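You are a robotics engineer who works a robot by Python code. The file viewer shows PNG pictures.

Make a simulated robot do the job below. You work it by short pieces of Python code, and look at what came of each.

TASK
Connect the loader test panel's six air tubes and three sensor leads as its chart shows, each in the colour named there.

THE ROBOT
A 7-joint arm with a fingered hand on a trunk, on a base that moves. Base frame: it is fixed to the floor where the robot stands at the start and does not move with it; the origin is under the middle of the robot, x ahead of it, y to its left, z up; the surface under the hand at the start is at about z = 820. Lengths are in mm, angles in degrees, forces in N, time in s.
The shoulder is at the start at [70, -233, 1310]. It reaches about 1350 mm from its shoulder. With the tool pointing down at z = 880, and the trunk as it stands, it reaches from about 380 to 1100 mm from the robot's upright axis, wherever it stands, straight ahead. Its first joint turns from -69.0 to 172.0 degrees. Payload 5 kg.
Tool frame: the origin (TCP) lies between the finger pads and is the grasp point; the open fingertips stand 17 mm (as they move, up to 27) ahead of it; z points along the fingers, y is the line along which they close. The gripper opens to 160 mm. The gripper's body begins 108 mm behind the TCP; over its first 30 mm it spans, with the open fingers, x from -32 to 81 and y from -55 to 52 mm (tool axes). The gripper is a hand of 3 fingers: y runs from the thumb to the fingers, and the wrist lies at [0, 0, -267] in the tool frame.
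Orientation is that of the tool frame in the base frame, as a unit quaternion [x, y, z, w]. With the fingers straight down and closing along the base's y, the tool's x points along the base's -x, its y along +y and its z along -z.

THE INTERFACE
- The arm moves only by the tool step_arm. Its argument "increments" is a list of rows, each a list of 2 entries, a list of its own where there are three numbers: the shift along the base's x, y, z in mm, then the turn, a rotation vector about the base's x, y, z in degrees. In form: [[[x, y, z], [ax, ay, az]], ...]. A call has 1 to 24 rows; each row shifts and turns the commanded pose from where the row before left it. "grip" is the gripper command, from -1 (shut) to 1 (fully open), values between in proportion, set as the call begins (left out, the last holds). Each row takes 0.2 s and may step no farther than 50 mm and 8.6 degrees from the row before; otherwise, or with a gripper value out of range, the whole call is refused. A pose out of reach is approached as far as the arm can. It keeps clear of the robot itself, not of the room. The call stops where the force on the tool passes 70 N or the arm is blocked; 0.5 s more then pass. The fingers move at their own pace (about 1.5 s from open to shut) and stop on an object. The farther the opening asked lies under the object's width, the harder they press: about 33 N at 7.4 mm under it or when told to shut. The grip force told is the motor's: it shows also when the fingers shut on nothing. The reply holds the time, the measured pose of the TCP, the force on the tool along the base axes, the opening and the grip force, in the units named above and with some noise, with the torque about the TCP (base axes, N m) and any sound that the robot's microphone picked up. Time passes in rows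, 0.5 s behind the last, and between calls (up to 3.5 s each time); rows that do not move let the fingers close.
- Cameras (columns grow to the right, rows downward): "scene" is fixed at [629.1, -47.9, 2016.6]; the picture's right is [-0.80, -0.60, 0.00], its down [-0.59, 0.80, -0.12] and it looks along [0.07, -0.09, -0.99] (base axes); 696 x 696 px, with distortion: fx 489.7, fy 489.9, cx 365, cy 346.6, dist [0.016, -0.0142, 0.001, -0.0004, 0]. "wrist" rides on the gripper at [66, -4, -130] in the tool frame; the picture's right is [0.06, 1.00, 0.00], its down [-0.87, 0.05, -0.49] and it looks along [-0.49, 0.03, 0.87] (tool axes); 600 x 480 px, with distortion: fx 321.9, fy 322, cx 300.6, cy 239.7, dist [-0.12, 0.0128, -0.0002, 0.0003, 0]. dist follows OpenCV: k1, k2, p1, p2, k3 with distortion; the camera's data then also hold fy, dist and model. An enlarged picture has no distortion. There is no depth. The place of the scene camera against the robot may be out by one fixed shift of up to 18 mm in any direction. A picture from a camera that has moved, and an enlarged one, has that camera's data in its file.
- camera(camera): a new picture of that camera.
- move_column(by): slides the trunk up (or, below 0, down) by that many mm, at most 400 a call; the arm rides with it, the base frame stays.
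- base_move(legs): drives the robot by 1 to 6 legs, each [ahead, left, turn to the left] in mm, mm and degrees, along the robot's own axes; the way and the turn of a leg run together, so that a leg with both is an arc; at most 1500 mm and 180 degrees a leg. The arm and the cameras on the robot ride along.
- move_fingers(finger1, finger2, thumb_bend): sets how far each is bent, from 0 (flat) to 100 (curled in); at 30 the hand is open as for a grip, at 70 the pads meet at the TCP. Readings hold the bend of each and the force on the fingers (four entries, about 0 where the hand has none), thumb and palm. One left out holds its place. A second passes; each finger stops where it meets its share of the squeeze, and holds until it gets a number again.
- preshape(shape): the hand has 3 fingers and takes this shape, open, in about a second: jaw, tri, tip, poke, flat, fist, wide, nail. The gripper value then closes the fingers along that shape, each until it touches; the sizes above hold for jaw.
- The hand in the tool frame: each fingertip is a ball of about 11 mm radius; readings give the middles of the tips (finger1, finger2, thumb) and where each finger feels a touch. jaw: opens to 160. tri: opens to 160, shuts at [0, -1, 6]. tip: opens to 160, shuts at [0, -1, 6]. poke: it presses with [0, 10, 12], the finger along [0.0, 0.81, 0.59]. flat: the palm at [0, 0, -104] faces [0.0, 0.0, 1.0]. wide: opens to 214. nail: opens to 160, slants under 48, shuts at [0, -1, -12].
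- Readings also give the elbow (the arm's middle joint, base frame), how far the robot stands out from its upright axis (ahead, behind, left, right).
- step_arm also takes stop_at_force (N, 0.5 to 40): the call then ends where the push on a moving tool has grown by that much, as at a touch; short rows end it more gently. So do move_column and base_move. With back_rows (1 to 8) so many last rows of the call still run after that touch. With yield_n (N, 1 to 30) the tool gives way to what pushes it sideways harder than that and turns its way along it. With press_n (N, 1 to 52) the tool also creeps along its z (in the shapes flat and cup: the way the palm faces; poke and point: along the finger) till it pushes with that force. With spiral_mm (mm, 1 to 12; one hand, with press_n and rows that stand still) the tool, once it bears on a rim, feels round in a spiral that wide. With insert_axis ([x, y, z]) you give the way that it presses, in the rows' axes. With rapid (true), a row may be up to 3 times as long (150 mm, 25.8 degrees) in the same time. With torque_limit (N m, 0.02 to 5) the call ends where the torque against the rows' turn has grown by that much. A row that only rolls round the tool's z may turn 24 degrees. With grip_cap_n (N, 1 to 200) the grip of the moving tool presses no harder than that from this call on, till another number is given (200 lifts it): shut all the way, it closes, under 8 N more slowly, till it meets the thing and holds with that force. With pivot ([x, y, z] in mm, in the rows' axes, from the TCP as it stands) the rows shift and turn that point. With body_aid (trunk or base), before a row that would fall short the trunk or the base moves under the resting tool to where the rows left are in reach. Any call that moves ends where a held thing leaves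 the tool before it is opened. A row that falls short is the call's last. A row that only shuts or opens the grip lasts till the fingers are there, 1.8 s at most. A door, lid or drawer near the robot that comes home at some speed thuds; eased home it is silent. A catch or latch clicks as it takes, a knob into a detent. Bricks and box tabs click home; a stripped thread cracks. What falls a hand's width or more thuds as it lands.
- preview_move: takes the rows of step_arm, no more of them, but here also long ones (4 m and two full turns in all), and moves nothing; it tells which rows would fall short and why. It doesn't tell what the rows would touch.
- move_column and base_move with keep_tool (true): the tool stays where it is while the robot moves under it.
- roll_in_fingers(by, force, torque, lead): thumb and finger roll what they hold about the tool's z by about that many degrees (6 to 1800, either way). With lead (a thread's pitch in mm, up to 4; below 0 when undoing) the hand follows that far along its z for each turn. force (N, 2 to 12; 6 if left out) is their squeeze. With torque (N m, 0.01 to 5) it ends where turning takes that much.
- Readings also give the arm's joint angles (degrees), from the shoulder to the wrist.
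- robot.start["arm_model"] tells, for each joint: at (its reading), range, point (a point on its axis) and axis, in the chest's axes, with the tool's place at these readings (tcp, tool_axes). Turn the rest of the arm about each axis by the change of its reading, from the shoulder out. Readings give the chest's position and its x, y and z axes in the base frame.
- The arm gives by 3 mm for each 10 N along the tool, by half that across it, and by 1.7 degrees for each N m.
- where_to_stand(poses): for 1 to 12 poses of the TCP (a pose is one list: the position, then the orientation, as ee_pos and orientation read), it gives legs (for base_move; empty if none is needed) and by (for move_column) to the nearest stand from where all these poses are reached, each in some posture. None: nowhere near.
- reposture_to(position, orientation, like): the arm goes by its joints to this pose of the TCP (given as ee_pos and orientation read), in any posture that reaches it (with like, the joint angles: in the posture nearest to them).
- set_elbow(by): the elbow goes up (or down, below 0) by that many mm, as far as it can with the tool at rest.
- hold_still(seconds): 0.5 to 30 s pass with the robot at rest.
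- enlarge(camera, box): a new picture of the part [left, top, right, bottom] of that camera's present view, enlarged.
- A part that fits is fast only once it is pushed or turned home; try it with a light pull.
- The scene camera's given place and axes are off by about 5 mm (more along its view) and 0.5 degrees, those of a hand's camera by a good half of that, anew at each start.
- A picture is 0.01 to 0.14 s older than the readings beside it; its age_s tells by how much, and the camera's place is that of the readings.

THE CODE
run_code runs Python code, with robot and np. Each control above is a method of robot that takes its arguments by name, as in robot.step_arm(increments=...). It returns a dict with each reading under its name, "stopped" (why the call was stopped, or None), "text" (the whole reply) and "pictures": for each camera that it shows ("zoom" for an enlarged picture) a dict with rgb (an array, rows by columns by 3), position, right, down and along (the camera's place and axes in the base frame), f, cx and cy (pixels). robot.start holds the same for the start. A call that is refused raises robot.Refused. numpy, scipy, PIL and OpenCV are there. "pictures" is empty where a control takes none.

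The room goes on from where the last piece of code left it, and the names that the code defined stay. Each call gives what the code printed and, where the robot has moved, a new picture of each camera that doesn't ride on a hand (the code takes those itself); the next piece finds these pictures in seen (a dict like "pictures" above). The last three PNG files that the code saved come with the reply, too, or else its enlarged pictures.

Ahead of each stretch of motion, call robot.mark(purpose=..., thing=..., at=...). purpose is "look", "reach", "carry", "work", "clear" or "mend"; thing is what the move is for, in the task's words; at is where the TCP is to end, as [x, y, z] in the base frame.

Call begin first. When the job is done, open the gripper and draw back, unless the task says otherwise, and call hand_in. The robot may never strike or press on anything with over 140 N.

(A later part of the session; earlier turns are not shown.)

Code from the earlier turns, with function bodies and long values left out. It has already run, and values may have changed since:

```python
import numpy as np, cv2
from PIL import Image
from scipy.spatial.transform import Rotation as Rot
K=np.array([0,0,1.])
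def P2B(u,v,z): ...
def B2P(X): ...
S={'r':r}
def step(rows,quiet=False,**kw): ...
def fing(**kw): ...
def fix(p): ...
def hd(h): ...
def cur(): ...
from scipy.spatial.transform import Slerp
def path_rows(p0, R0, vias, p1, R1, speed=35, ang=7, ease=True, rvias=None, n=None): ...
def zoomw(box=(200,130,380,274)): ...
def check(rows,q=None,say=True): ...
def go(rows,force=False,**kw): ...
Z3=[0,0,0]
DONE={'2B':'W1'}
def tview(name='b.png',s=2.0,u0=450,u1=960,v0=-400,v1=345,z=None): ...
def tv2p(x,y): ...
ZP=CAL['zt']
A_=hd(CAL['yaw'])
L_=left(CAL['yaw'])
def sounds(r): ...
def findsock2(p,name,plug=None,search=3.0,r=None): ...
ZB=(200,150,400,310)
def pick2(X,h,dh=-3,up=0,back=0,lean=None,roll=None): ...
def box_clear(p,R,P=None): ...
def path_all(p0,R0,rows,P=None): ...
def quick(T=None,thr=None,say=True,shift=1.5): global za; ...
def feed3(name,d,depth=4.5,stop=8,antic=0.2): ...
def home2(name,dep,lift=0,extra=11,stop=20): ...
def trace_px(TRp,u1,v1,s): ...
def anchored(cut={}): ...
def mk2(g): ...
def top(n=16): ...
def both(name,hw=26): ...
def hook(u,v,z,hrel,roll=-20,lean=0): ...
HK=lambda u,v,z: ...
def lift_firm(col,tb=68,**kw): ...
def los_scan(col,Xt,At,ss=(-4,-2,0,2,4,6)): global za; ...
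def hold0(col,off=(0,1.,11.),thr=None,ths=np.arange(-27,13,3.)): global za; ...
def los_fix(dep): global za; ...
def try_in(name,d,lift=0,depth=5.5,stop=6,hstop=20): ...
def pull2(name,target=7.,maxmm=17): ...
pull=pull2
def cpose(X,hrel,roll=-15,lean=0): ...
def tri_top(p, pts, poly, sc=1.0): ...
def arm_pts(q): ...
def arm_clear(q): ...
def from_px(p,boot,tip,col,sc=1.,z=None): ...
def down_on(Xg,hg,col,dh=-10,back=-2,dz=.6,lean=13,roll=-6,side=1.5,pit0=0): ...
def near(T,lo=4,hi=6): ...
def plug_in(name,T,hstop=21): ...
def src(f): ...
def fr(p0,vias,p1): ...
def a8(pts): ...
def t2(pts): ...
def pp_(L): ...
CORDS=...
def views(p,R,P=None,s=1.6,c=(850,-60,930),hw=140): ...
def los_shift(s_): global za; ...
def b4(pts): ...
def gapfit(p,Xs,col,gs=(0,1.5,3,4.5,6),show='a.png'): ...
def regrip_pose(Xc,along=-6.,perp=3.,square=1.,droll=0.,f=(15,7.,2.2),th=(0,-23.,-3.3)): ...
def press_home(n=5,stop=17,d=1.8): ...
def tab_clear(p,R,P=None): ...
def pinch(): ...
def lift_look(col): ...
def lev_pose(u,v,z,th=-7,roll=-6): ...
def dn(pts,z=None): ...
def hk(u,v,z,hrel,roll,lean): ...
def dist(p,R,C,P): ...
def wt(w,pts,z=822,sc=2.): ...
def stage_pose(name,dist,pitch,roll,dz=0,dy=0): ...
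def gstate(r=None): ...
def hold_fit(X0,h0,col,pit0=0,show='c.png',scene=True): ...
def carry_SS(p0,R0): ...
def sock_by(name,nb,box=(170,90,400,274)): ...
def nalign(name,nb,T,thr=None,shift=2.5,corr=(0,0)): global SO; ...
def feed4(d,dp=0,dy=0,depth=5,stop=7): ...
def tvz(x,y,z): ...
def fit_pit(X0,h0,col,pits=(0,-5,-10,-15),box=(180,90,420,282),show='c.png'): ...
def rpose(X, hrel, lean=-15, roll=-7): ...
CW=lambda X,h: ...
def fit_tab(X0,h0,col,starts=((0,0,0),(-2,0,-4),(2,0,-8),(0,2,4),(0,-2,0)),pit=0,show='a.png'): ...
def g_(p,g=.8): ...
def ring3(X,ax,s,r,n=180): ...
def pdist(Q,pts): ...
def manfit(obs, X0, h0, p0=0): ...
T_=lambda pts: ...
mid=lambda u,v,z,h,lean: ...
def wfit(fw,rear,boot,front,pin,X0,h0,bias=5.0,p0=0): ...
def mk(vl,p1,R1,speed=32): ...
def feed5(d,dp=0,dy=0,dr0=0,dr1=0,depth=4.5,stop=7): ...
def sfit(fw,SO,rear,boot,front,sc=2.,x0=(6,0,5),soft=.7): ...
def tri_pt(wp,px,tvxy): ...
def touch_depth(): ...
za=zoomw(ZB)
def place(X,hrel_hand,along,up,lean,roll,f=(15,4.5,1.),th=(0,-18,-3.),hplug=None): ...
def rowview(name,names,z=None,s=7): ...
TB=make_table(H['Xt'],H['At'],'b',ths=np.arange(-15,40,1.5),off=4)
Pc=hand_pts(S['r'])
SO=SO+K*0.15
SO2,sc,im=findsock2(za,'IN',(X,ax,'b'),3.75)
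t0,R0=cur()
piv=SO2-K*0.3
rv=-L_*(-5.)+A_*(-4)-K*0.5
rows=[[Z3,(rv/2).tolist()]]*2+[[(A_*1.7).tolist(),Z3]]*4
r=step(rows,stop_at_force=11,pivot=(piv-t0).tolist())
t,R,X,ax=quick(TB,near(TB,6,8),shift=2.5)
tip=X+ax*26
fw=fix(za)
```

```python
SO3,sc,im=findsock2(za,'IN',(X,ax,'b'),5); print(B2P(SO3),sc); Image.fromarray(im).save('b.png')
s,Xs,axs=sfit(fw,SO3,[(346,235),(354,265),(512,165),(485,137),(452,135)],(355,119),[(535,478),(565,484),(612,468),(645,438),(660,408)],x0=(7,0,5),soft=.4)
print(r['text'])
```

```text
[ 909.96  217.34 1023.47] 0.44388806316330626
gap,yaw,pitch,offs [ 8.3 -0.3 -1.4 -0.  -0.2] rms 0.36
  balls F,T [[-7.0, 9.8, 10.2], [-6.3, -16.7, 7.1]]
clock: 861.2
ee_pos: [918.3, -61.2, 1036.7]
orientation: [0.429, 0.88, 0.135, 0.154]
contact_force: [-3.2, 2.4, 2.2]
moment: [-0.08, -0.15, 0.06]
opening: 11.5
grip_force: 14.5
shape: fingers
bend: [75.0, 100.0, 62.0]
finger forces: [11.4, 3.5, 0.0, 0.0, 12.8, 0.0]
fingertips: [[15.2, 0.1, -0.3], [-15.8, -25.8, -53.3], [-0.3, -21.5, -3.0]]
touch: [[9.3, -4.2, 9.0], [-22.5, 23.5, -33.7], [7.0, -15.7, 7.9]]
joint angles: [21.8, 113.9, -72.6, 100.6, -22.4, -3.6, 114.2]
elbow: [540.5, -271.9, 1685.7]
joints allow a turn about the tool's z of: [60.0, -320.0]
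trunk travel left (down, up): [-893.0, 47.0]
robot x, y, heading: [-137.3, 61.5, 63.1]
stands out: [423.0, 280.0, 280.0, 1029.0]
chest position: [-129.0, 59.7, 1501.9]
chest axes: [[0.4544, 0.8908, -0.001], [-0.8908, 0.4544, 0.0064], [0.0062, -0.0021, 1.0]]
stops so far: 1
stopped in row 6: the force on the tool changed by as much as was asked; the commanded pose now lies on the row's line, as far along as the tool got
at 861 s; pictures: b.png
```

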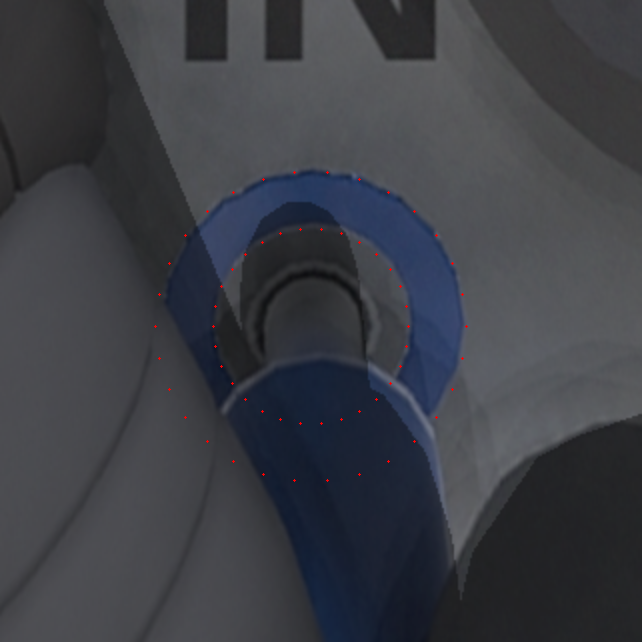

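```python
t0,R0=cur(); piv=SO3
rv=-L_*(3.2)+K*2.2
rows=[[(A_*0.8).tolist(),(rv/2).tolist()]]*2+[[(A_*1.6).tolist(),Z3]]*4
r=step(rows,stop_at_force=10,pivot=(piv-t0).tolist())
t,R,X,ax=quick(TB,near(TB,6,8),shift=2.5)
tip=X+ax*26; print('moved',B2P(t+R.apply(R0.inv().apply(piv-t0))-piv).round(1),np.degrees((R*R0.inv()).as_rotvec())@np.array([A_,L_,K]).T,'tip-SO',(tip-SO3)@A_,(tip-SO3)@L_,(tip-SO3)[2],box_clear(t,R,Pc),r['finger forces'],r['touch'],sounds(r))
fw=fix(za); Image.fromarray(cv2.resize((255*(fw['rgb']/255.)**.7).astype(np.uint8),None,fx=2,fy=2,interpolation=cv2.INTER_CUBIC)).save('a.png')
```

```text
t 863.1 P [ 896.16  217.87 1036.4 ] F(uvz) [-1.29  0.12  1.4 ] M [0.02, -0.38, 0.03] open 11.7 gf 16.4 J [21.8, 114.1, -74.0, 102.1, -19.2, -7.7, 111.8] stop: stopped in row 6: the force on the tool changed by as much as was asked; the commanded pose now lies on the row's line, as far along as the tool got
quick: Xt [ 6.51 -8.96  7.54] th [22.49  6.  ] cost -0.29 yaw,pitch [2.4 4.8]
moved [ 3.1 -1.1 -0.6] [ 0.27 -3.72  1.79] tip-SO 4.898764003697777 -1.3569766445415006 1.39405025600513 (5.6, 'f2mid') [14.5, 6.3, 0.0, 0.1, 12.9, 0.0] [[10.4, -4.8, 9.1], [-21.7, 22.2, -34.1], [7.7, -16.9, 8.4]] []
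at 863 s; pictures: scene, a.png
```

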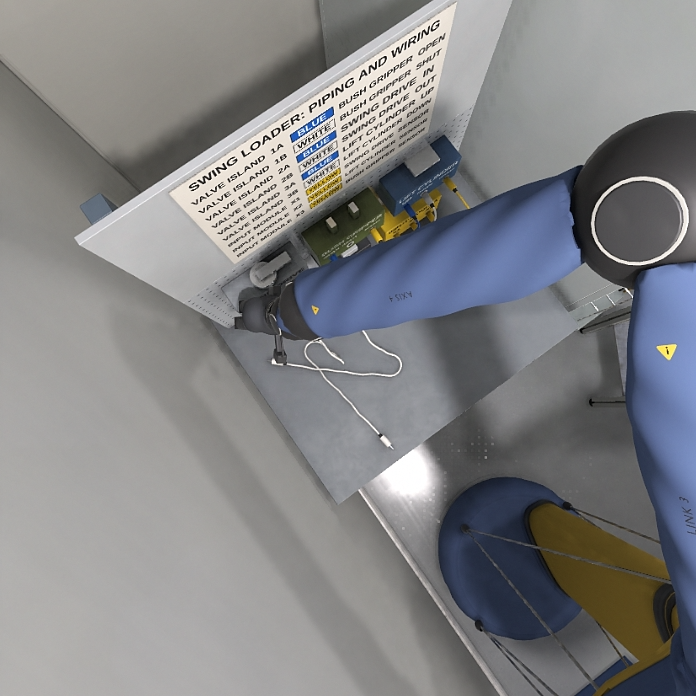

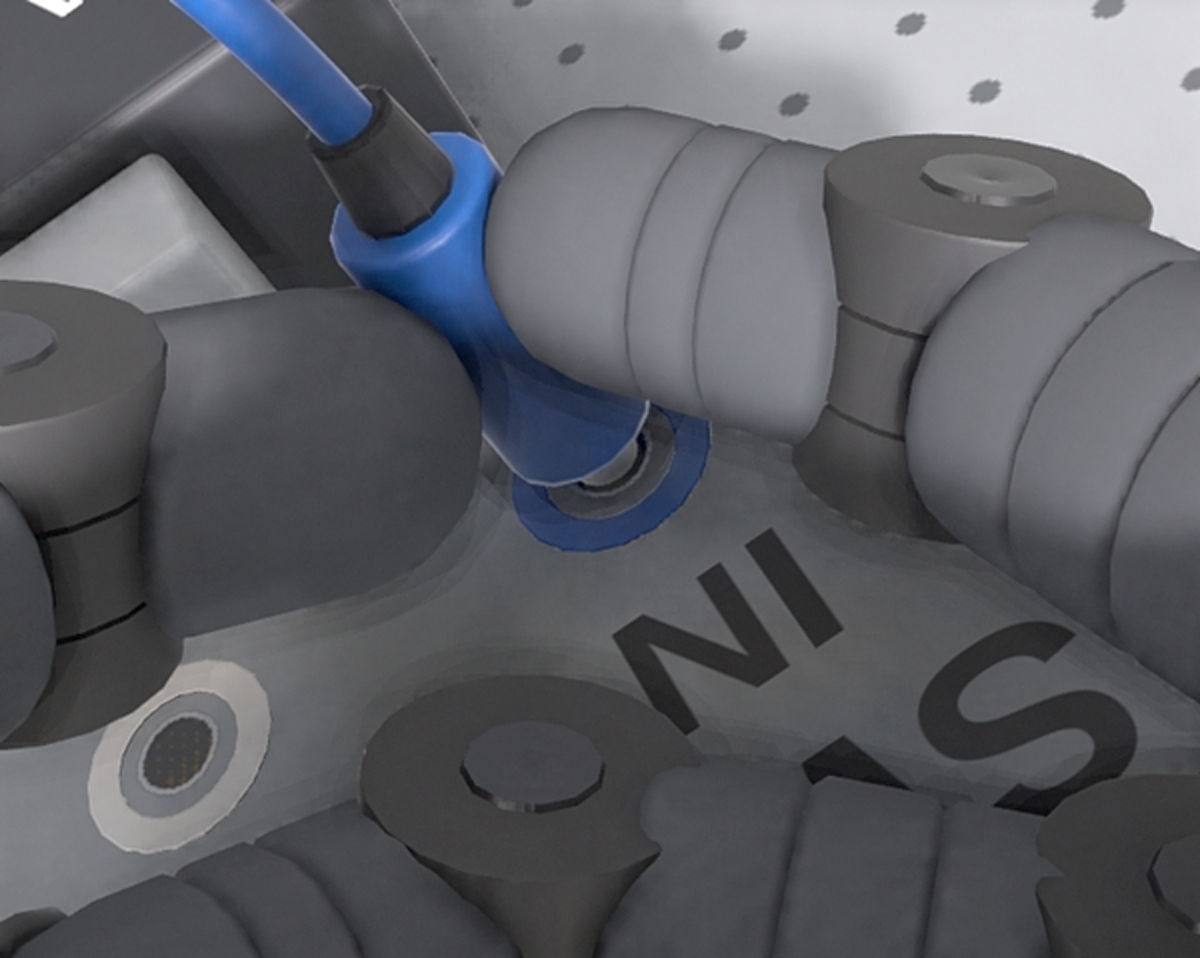

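```python
SO4,sc,im=findsock2(za,'IN',(X,ax,'b'),5); print(B2P(SO4),sc); Image.fromarray(im).save('b.png')
s,Xs,axs=sfit(fw,SO4,[(331,235),(338,263),(497,165),(468,134),(435,133)],(340,116),[(522,478),(555,484),(600,466),(632,438),(648,405)],x0=(6,0,3),soft=.4)
print(r['text'])
for dr in (0,5,10,15):
    pn,Rn=regrip_pose(Xs-axs*24,0,4.5,0.7,dr,f=(15,2,-.5),th=(0,-16.5,-3.5))
```

```text
[ 909.96  215.45 1022.61] 0.3821694652004088
gap,yaw,pitch,offs [ 6.   1.4  2.4 -0.2 -0.2] rms 0.35
  balls F,T [[-6.5, 10.6, 9.7], [-5.4, -16.4, 6.8]]
clock: 863.1
ee_pos: [920.2, -61.7, 1036.4]
orientation: [0.409, 0.883, 0.144, 0.182]
contact_force: [-1.2, 0.5, 1.4]
moment: [0.02, -0.38, 0.03]
opening: 11.7
grip_force: 16.4
shape: fingers
bend: [75.0, 100.0, 61.0]
finger forces: [14.5, 6.3, 0.0, 0.1, 12.9, 0.0]
fingertips: [[15.6, 0.0, -0.1], [-14.9, -24.4, -52.7], [-0.6, -21.7, -3.1]]
touch: [[10.4, -4.8, 9.1], [-21.7, 22.2, -34.1], [7.7, -16.9, 8.4]]
joint angles: [21.8, 114.1, -74.0, 102.1, -19.2, -7.7, 111.8]
elbow: [540.9, -277.0, 1687.7]
joints allow a turn about the tool's z of: [70.0, -320.0]
trunk travel left (down, up): [-893.0, 47.0]
robot x, y, heading: [-137.2, 61.5, 63.1]
stands out: [421.0, 280.0, 280.0, 1028.0]
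chest position: [-127.8, 59.2, 1501.9]
chest axes: [[0.4545, 0.8908, -0.001], [-0.8907, 0.4545, 0.0068], [0.0065, -0.0023, 1.0]]
stops so far: 1
stopped in row 6: the force on the tool changed by as much as was asked; the commanded pose now lies on the row's line, as far along as the tool got
square by -5.8 move [-19.1  -1.6  -6.6] [array([-0.4, 11.6,  5.4]), array([  0.4, -12.3,   3.6])] (10.4, 'f2m') {} {}
square by -5.8 move [-19.1  -2.2  -6.6] [array([-0.4, 11.1,  6.4]), array([  0.4, -12.6,   2.5])] (10.4, 'f2m') {} {}
square by -5.8 move [-19.1  -2.8  -6.6] [array([-0.4, 10.5,  7.3]), array([  0.4, -12.7,   1.4])] (10.3, 'f2m') {} {}
square by -5.8 move [-19.1  -3.5  -6.6] [array([-0.4,  9.8,  8.2]), array([  0.4, -12.8,   0.3])] (9.9, 'f2m') {} {}
at 863 s; pictures: b.png
```

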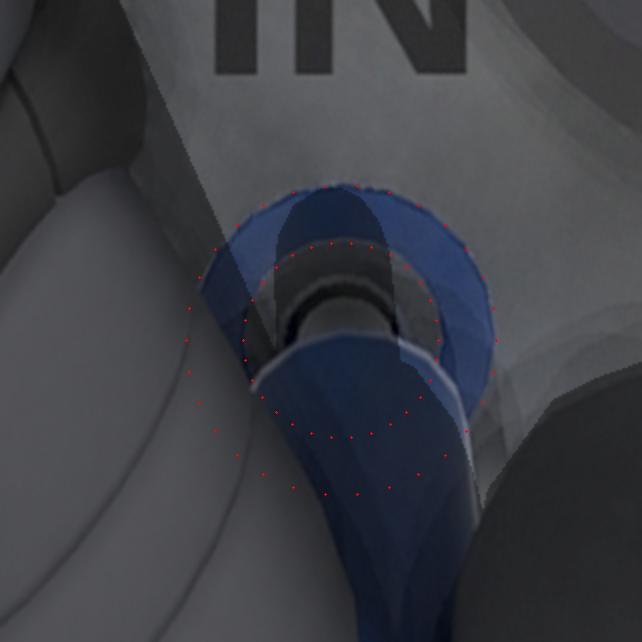

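```python
robot.mark(purpose='work',thing='blue air tube plug into SWING DRIVE IN (fingertips behind its shoulder)',at=(Xs-axs*24+K*8).tolist())
fing(finger1=68,thumb_bend=58)
za=zoomw(ZB); fw=fix(za); Image.fromarray(cv2.resize((255*(fw['rgb']/255.)**.7).astype(np.uint8),None,fx=2,fy=2,interpolation=cv2.INTER_CUBIC)).save('a.png')
SO5,sc,im=findsock2(za,'IN',(Xs,axs,'b'),5); print(B2P(SO5),sc); Image.fromarray(im).save('b.png')
```

```text
t 864.4 bend [68.0, 99.0, 58.0] tips [[14.7, 14.6, 6.2], [-15.5, -25.2, -51.8], [-0.1, -30.2, -2.2]] ff [0.0, 3.0, 0.0, 0.0, 0.0, 0.0] gf 1.8 F(uvz) [-2.64 -0.94  0.7 ] stop None
[ 909.96  216.62 1022.99] 0.6299229115428921
at 864 s; pictures: scene, a.png, b.png
```

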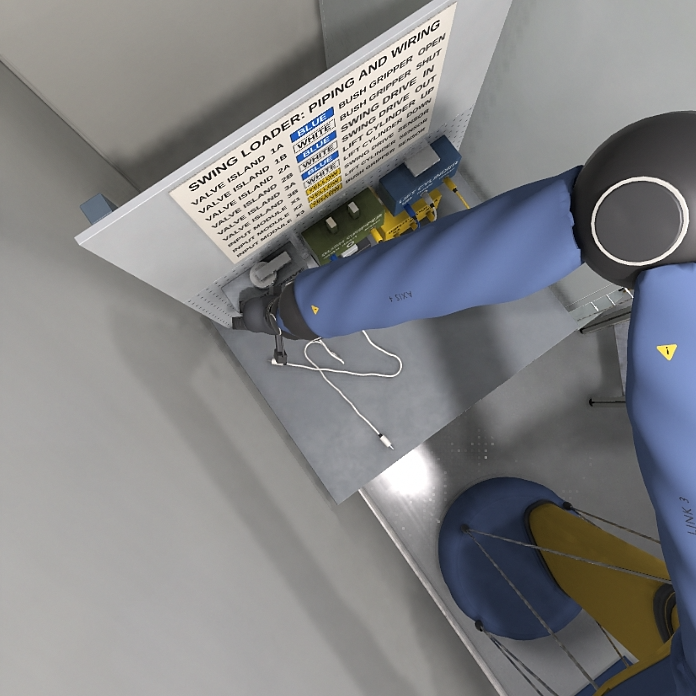

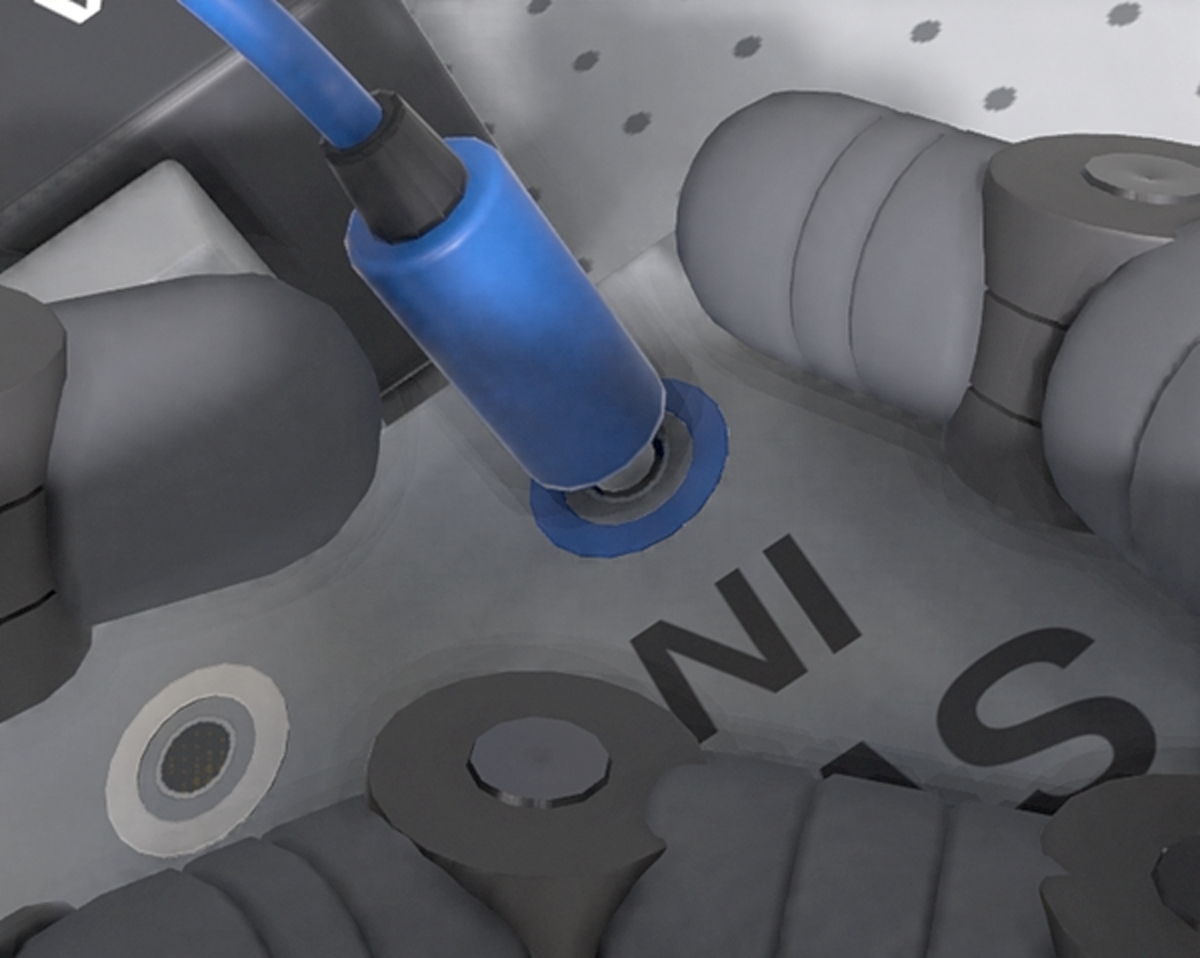

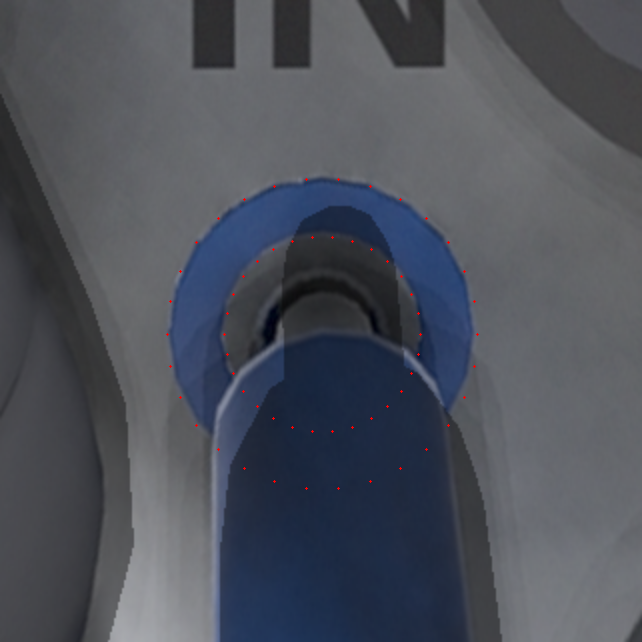

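```python
s,Xs,axs=sfit(fw,SO5,[(346,240),(353,268),(503,157),(478,139),(448,138)],(354,121),[(537,483),(570,488),(615,470),(648,440),(665,400)],x0=(6,0,3),soft=.4)
pn,Rn=regrip_pose(Xs-axs*24,0,4.5,0.7,-1,f=(15,2,-.5),th=(0,-16.5,-3.5))
t0,R0=cur(); dv=pn-t0; rv=np.degrees((Rn*R0.inv()).as_rotvec()); print(rv@np.array([A_,L_,K]).T)
al=A_*(dv@A_); lat=dv-al
rows=[[(al*.4).tolist(),Z3],[(al*.35+lat*.5).tolist(),(rv*.5).tolist()],[(al*.25+lat*.5).tolist(),(rv*.5).tolist()]]
r=go(rows)
za=zoomw(ZB); fw=fix(za); Image.fromarray(cv2.resize((255*(fw['rgb']/255.)**.7).astype(np.uint8),None,fx=2,fy=2,interpolation=cv2.INTER_CUBIC)).save('a.png')
t,R=cur(); print('err',B2P(t-pn).round(1),np.degrees((R*Rn.inv()).as_rotvec()).round(1),r['finger forces'])
```

```text
gap,yaw,pitch,offs [ 5.6  2.3  4.6 -0.1 -0.3] rms 0.29
  balls F,T [[2.6, 22.5, 10.6], [-11.5, -23.4, 3.2]]
square by -5.9 move [-17.3  -1.2  -8.2] [array([-0.4, 11.7,  5.1]), array([  0.4, -12.2,   3.8])] (8.9, 'f2m') {} {}
[-1.    0.26 -4.15]
sim: rows 3 margin 33 clear 113 ok True end [ 22. 114. -73. 104. -23. -11. 117.] elbow [ 609. -105. 1682.]
t 865.5 P [ 880.29  216.01 1026.5 ] F(uvz) [-0.26 -0.19  0.5 ] M [-0.02, -0.02, 0.0] open 31.4 gf 0.0 J [21.7, 113.4, -72.7, 103.6, -23.3, -9.9, 116.7] stop: None
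err [ 1.9  1.1 -0.3] [ 0.3  0.4 -0.1] [0.1, 0.0, 0.0, 0.0, 0.1, 0.0]
at 865 s; pictures: scene, a.png
```

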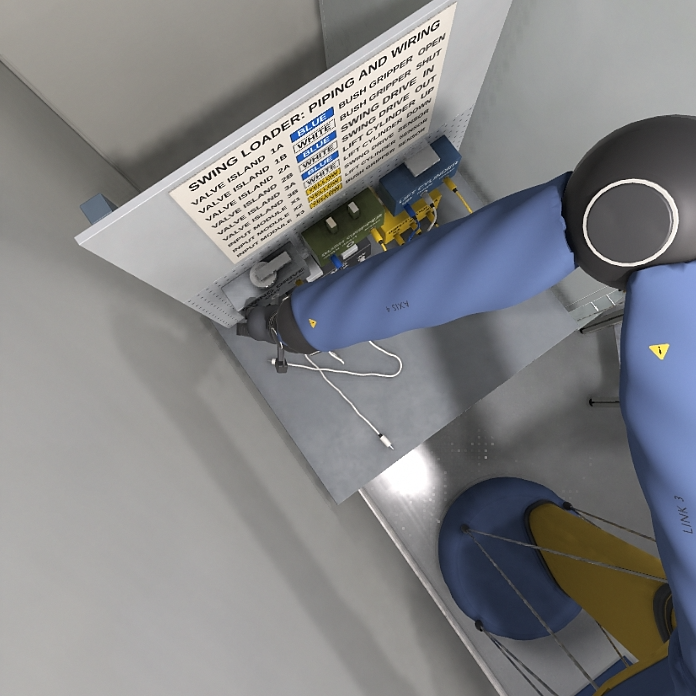

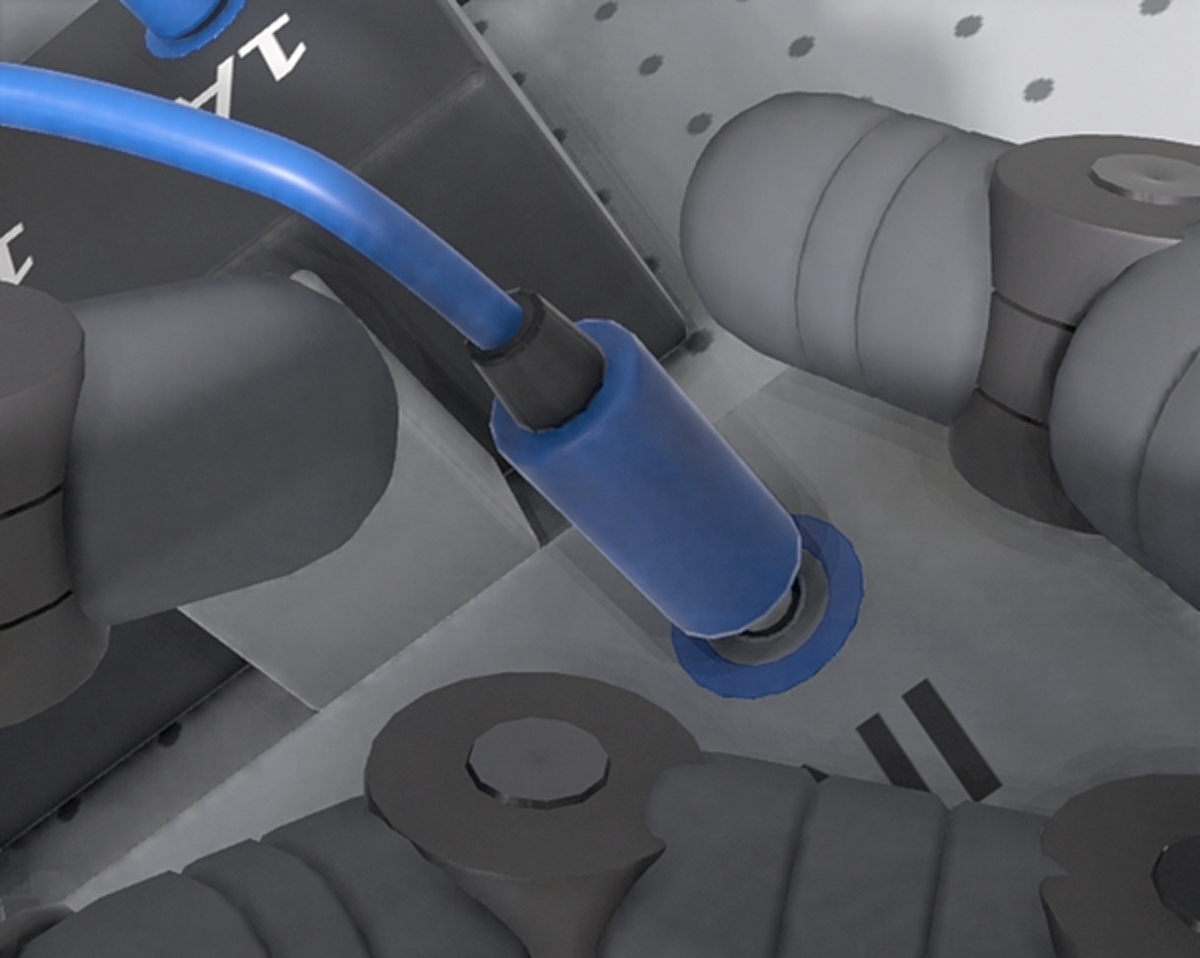

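```python
SO6,sc,im=findsock2(za,'IN',(Xs,axs,'b'),5); print(B2P(SO6),sc)
s,Xs,axs=sfit(fw,SO6,[(491,420),(498,448),(640,338),(612,321),(585,321)],(503,318),[(680,630),(712,637),(755,620),(787,590),(800,545)],x0=(6,0,3),soft=.4)
pn,Rn=regrip_pose(Xs-axs*24,0,4.5,0,0,f=(15,2,-.5),th=(0,-16.5,-3.5))
```

```text
[ 909.96  217.62 1023.43] 0.5771206545652515
gap,yaw,pitch,offs [ 5.4  1.5  4.5 -0.3 -0.4] rms 0.27
  balls F,T [[-12.7, 21.6, 2.1], [-28.0, -21.6, -4.1]]
square by -1.7 move [-1.6  0.2  0.7] [array([-0.4, 11.7,  5.2]), array([  0.4, -12.2,   3.8])] (8.2, 'f2m') {} {}
at 865 s; pictures: none, as the robot has not moved
```

```python
t0,R0=cur()
r=step([[(pn-t0).tolist(),Z3]])
r=fing(finger1=78,thumb_bend=63)
za=zoomw(ZB); fw=fix(za); Image.fromarray(cv2.resize((255*(fw['rgb']/255.)**.7).astype(np.uint8),None,fx=2,fy=2,interpolation=cv2.INTER_CUBIC)).save('a.png'); print(r['touch'])
```

```text
t 866.0 P [ 877.87  217.03 1027.4 ] F(uvz) [-0.73 -0.34  0.1 ] M [-0.01, 0.01, 0.02] open 31.4 gf 0.0 J [21.7, 113.5, -72.6, 103.9, -23.5, -10.1, 116.8] stop: None
t 867.2 bend [76.0, 100.0, 62.0] tips [[14.5, -0.3, -4.1], [-15.1, -24.7, -53.9], [0.1, -18.2, -4.4]] ff [4.9, 0.0, 0.1, 0.0, 6.1, 0.0] gf 5.2 F(uvz) [-1.   -1.15  0.1 ] stop None
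[[8.7, -5.5, -1.0], None, [3.7, -10.7, -0.9]]
at 867 s; pictures: scene, a.png
```

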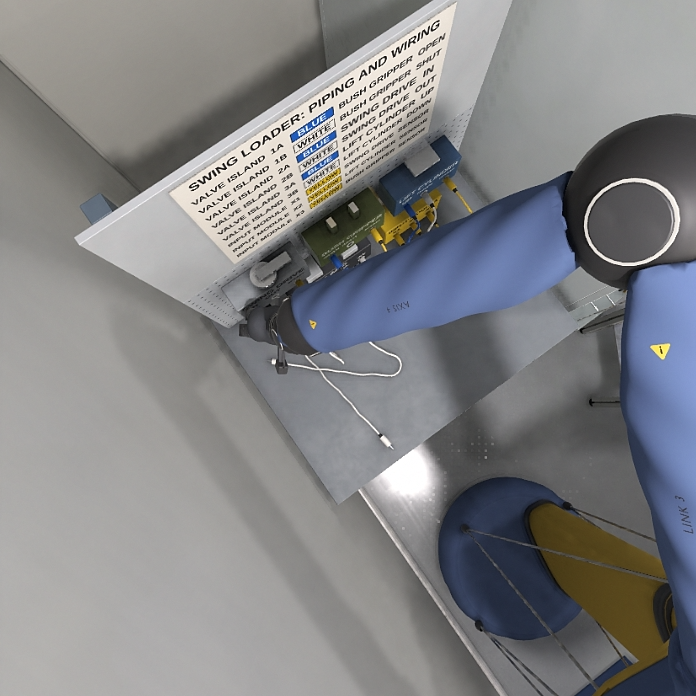

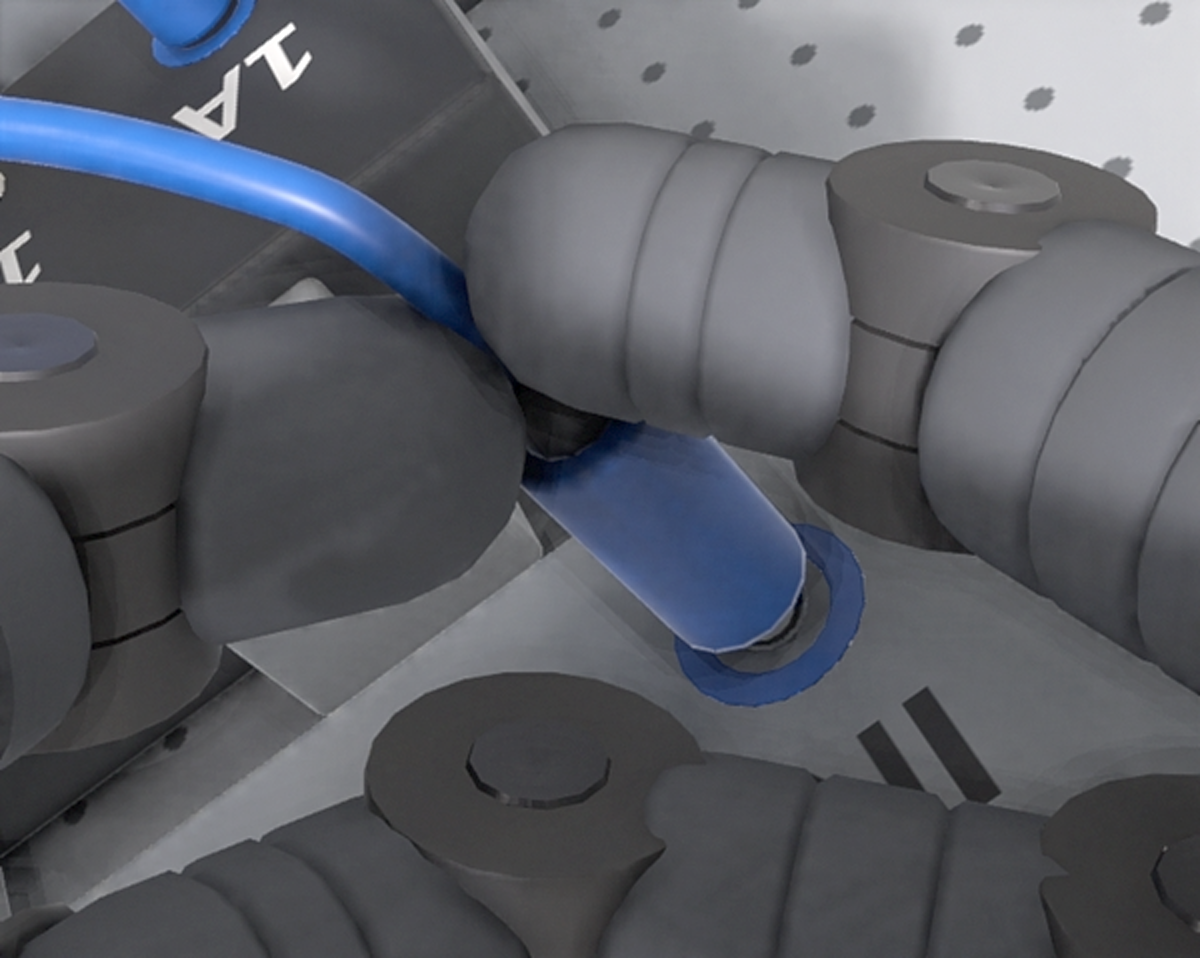

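```python
r=fing(finger1=79,thumb_bend=64)
F=np.array(r['contact_force']); Fl=F-A_*(F@A_); print('side',B2P(Fl))
t0,R0=cur()
robot.mark(purpose='work',thing='press blue air tube plug home in SWING DRIVE IN',at=(t0+A_*6).tolist())
rows=[[(A_*1.8+Fl*0.2+K*0.2).tolist(),Z3]]*2+[[(A_*1.8).tolist(),Z3]]*6
r=step(rows,stop_at_force=21)
t,R=cur(); print('moved',B2P(t-t0).round(1),r['finger forces'],r['touch'],sounds(r))
za=zoomw(ZB); fw=fix(za); Image.fromarray(cv2.resize((255*(fw['rgb']/255.)**.7).astype(np.uint8),None,fx=2,fy=2,interpolation=cv2.INTER_CUBIC)).save('a.png')
```

```text
t 868.3 bend [75.0, 100.0, 65.0] tips [[15.6, 1.3, -2.0], [-15.1, -24.7, -53.9], [0.5, -15.1, -2.0]] ff [6.7, 0.1, 0.1, 0.0, 8.2, 0.0] gf 7.9 F(uvz) [-6.27 -0.72  0.4 ] stop None
side [ 0.   -0.69  0.4 ]
t 870.4 P [ 884.36  215.72 1027.8 ] F(uvz) [-20.87  -1.65   2.1 ] M [0.02, 0.09, -0.03] open 7.0 gf 14.8 J [21.7, 113.1, -72.5, 102.3, -23.6, -8.5, 116.3] stop: None
moved [ 8.7 -0.7  0.1] [16.1, 0.1, 0.1, 0.0, 12.9, 0.0] [[8.7, -6.3, -0.1], None, [5.2, -11.9, 1.2]] ['heard: snap']
at 870 s; pictures: scene, a.png
```

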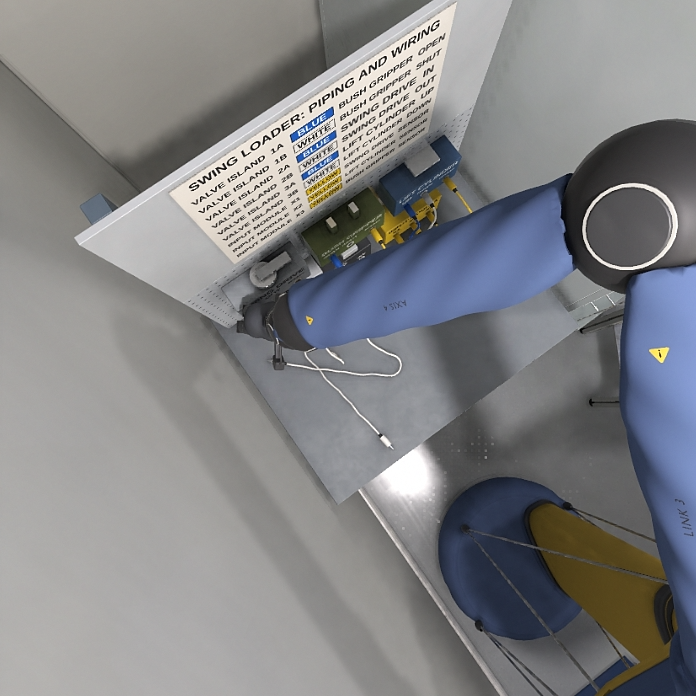

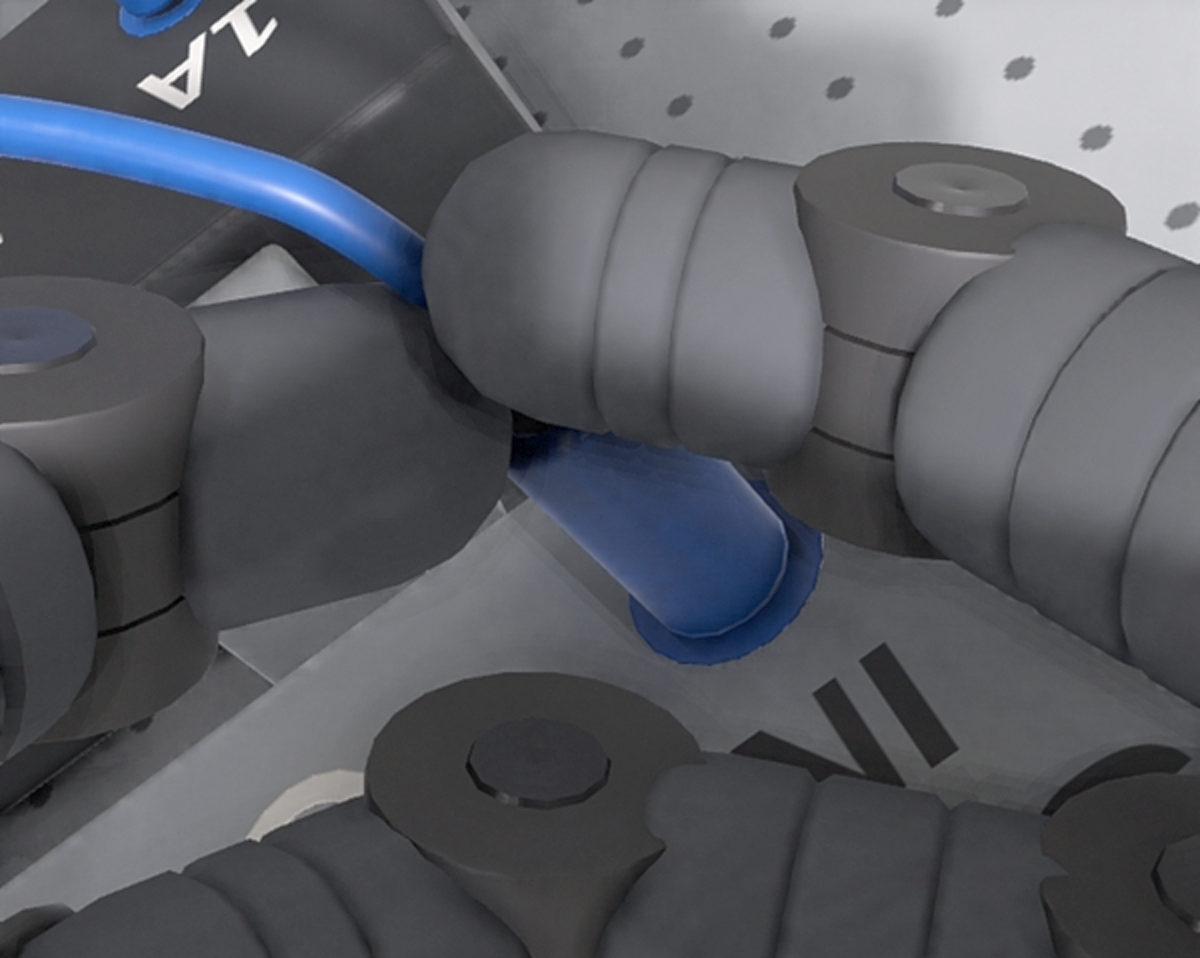

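```python
robot.mark(purpose='work',thing='light pull on the blue air tube in SWING DRIVE IN',at=(cur()[0]-A_*7).tolist())
F=pull('IN',5.5)
za=zoomw(ZB); Image.fromarray(za['rgb']).save('a.png'); print(S['r']['touch'])
```

```text
pull 13.7 mm -> 4.9 N [] ff [0.0, 0.1, 0.1, 0.0, 0.1, 0.0] None
Traceback (most recent call last):
  File "code561", line 3, in <module>
    za=zoomw(ZB); Image.fromarray(za['rgb']).save('a.png'); print(S['r']['touch'])
                                                                  ~~~~~~^^^^^^^^^
KeyError: 'touch'
at 872 s; pictures: scene, c.png, a.png
```

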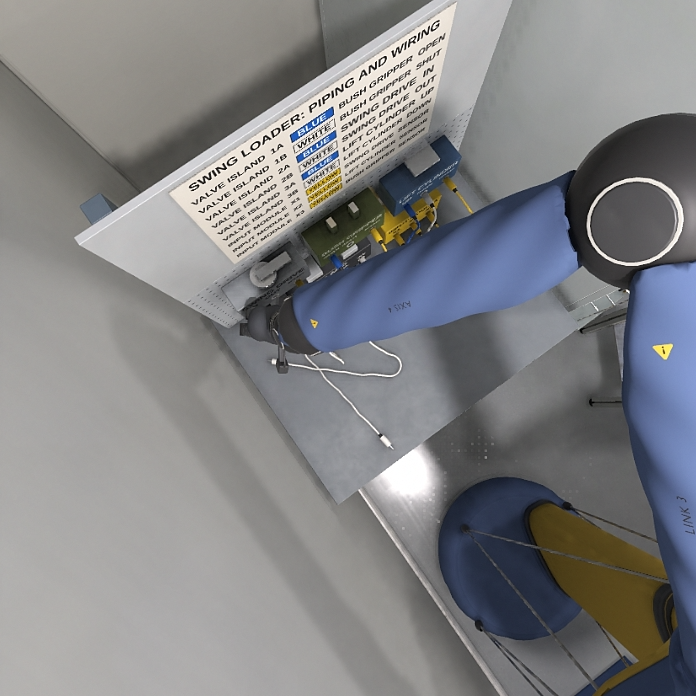

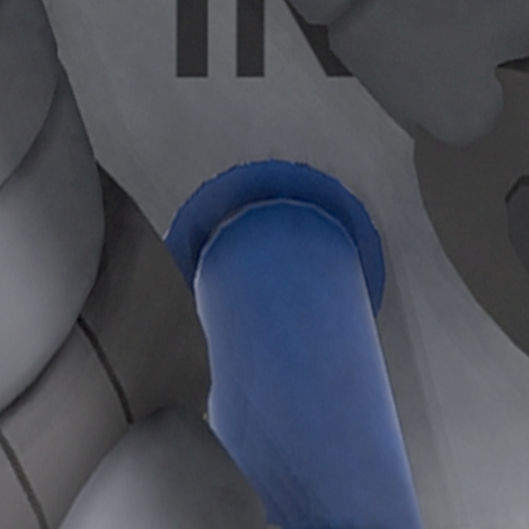

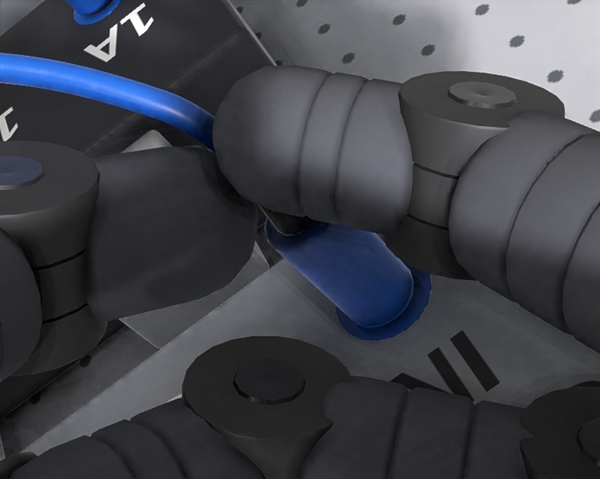

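```python
DONE['IN']='B1'
print(S['r']['text'])
print(CORDS.keys(),DONE)
```

```text
clock: 872.1
ee_pos: [902.0, -58.9, 1029.0]
orientation: [0.439, 0.871, 0.129, 0.18]
contact_force: [2.2, -0.9, 0.1]
mean force: [5.03, -0.36, 0.59]
moment: [0.02, 0.02, -0.02]
opening: 7.0
grip_force: 0.0
shape: fingers
bend: [77.0, 100.0, 62.0]
finger forces: [0.0, 0.1, 0.1, 0.0, 0.1, 0.0]
fingertips: [[15.1, -3.9, -6.0], [-15.1, -24.7, -53.9], [-0.5, -19.4, -4.1]]
joint angles: [21.8, 113.7, -72.9, 104.0, -23.1, -10.3, 116.6]
elbow: [543.0, -275.0, 1688.6]
joints allow a turn about the tool's z of: [60.0, -330.0]
trunk travel left (down, up): [-893.0, 47.0]
robot x, y, heading: [-137.3, 61.5, 63.1]
stands out: [419.0, 280.0, 280.0, 1013.0]
chest position: [-129.7, 59.9, 1501.2]
chest axes: [[0.4544, 0.8908, -0.0012], [-0.8908, 0.4544, 0.007], [0.0068, -0.0021, 1.0]]
stops so far: 1
dict_keys(['SS', 'B2', 'W3', 'X3', 'GS', 'UP', 'B1', 'LS', 'B3', 'OPEN', 'W1', 'W2']) {'2B': 'W1', '3A': 'B3', 'X3': 'Y3', 'GS': 'Y3', 'UP': 'B3', 'LS': 'Y1', 'X2': 'Y1', '2A': 'B1', '1A': 'B2', '3B': 'W3', 'X1': 'Y2', 'SS': 'Y2', '1B': 'W2', 'DOWN': 'W3', 'OPEN': 'B2', 'IN': 'B1'}
at 872 s; pictures: none, as the robot has not moved
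```

```python
o=tview('b.png'); Image.fromarray(robot.camera(camera='wrist')['pictures']['wrist']['rgb']).save('a.png')
print(B2P(CORDS['W1'])[::12].round().tolist()); print(B2P(CORDS['W2'])[::12].round().tolist())
```

```text
[[790.0, 49.0, 900.0], [757.0, 48.0, 879.0], [726.0, 45.0, 861.0], [692.0, 35.0, 848.0], [661.0, 22.0, 834.0], [634.0, 39.0, 822.0], [648.0, 70.0, 822.0], [672.0, 97.0, 822.0], [700.0, 125.0, 822.0], [723.0, 150.0, 824.0], [749.0, 178.0, 825.0], [773.0, 204.0, 825.0], [799.0, 231.0, 824.0]]
[[873.0, 146.0, 873.0], [836.0, 146.0, 869.0], [798.0, 145.0, 866.0], [765.0, 139.0, 858.0], [738.0, 132.0, 849.0], [773.0, 140.0, 837.0], [804.0, 154.0, 828.0], [817.0, 180.0, 823.0], [787.0, 195.0, 822.0], [749.0, 192.0, 822.0], [715.0, 188.0, 822.0], [678.0, 182.0, 822.0], [641.0, 176.0, 822.0], [607.0, 170.0, 823.0], [569.0, 164.0, 824.0]]
at 872 s; pictures: b.png, a.png
```

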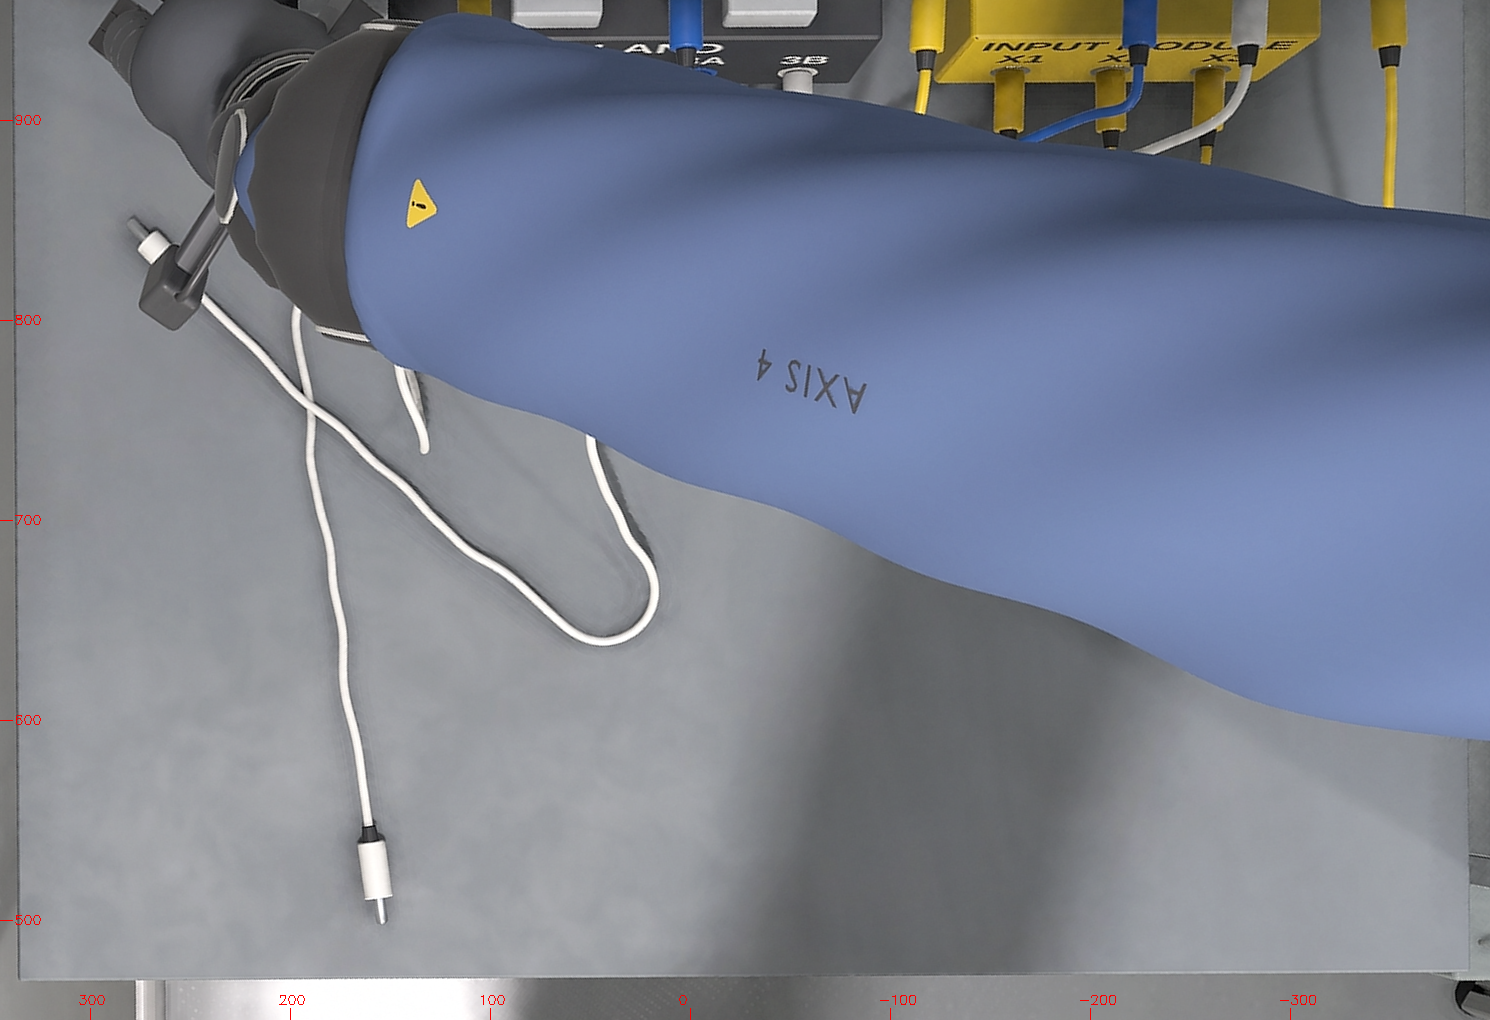

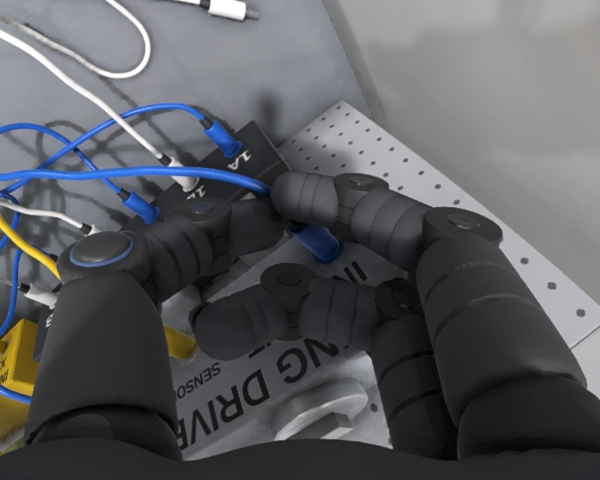

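```python
wA=fix(robot.camera(camera='wrist')['pictures']['wrist'])
p0,R0=cur()
XW=tv2p(132,219)-hd(40-17.5)*26; XW[2]=ZP; hW=40-17.5; print(B2P(XW))
ph,Rh=pick2(XW,hW,-12,26,0,7,-5); print(B2P(ph),np.degrees((Rh*R0.inv()).as_rotvec())@np.array([A_,L_,K]).T)
p1=P2B(815,250,1050); R1=Slerp([0,1],Rot.concatenate([R0,Rh]))(0.55)
rows=path_rows(p0,R0,[p0+K*18-A_*8],p1,R1,speed=30,ang=8.4,rvias=[(.25,R0)])
path_all(p0,R0,rows); ok,q=check(rows)
rows2=path_rows(p1,R1,[P2B(795,275,970)],ph,Rh,speed=35,ang=8.4); path_all(p1,R1,rows2); check(rows2,q)
```

```text
[830.58 262.29 826.63]
[832.49 257.18 863.83] [ -0.81 -22.17  39.05]
0 [ 873.  214. 1043.] box (18.9, 'f2m') wall 97 tab 206 {'IN': (9.2, 'thtip')} {}
1 [ 859.  218. 1048.] box (35.4, 'f2m') wall 95 tab 211 {'IN': (16.6, 'thtip')} {}
2 [ 843.  228. 1049.] box (54.4, 'f2m') wall 88 tab 212 {} {}
3 [ 824.  243. 1050.] box (76.3, 'f2d') wall 77 tab 213 {} {}
4 [ 815.  250. 1050.] box (84.8, 'f2d') wall 72 tab 212 {} {}
sim: rows 5 margin 29 clear 128 ok True end [ 21. 117. -77. 115.  -8. -23.  93.] elbow [ 594. -114. 1708.]
0 [ 807.  258. 1033.] box (92.5, 'f2d') wall 65 tab 196 {} {}
1 [ 798.  270. 1003.] box (99, None) wall 56 tab 164 {} {}
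2 [795. 275. 969.] box (99, None) wall 54 tab 131 {} {}
3 [799. 274. 936.] box (99, None) wall 57 tab 97 {} {}
4 [810. 270. 904.] box (88.1, 'thd') wall 63 tab 64 {} {}
5 [825. 262. 875.] box (70.3, 'thd') wall 73 tab 35 {} {'B2': (22, 'thm')}
6 [832. 257. 864.] box (62.3, 'thd') wall 78 tab 25 {} {'B2': (8, 'thm'), 'W2': (17, 'thm')}
sim: rows 7 margin 29 clear 139 ok True end [ 15.  98. -87. 100.  21. -24.  65.] elbow [ 647.  -60. 1542.]
at 872 s; pictures: none, as the robot has not moved
```

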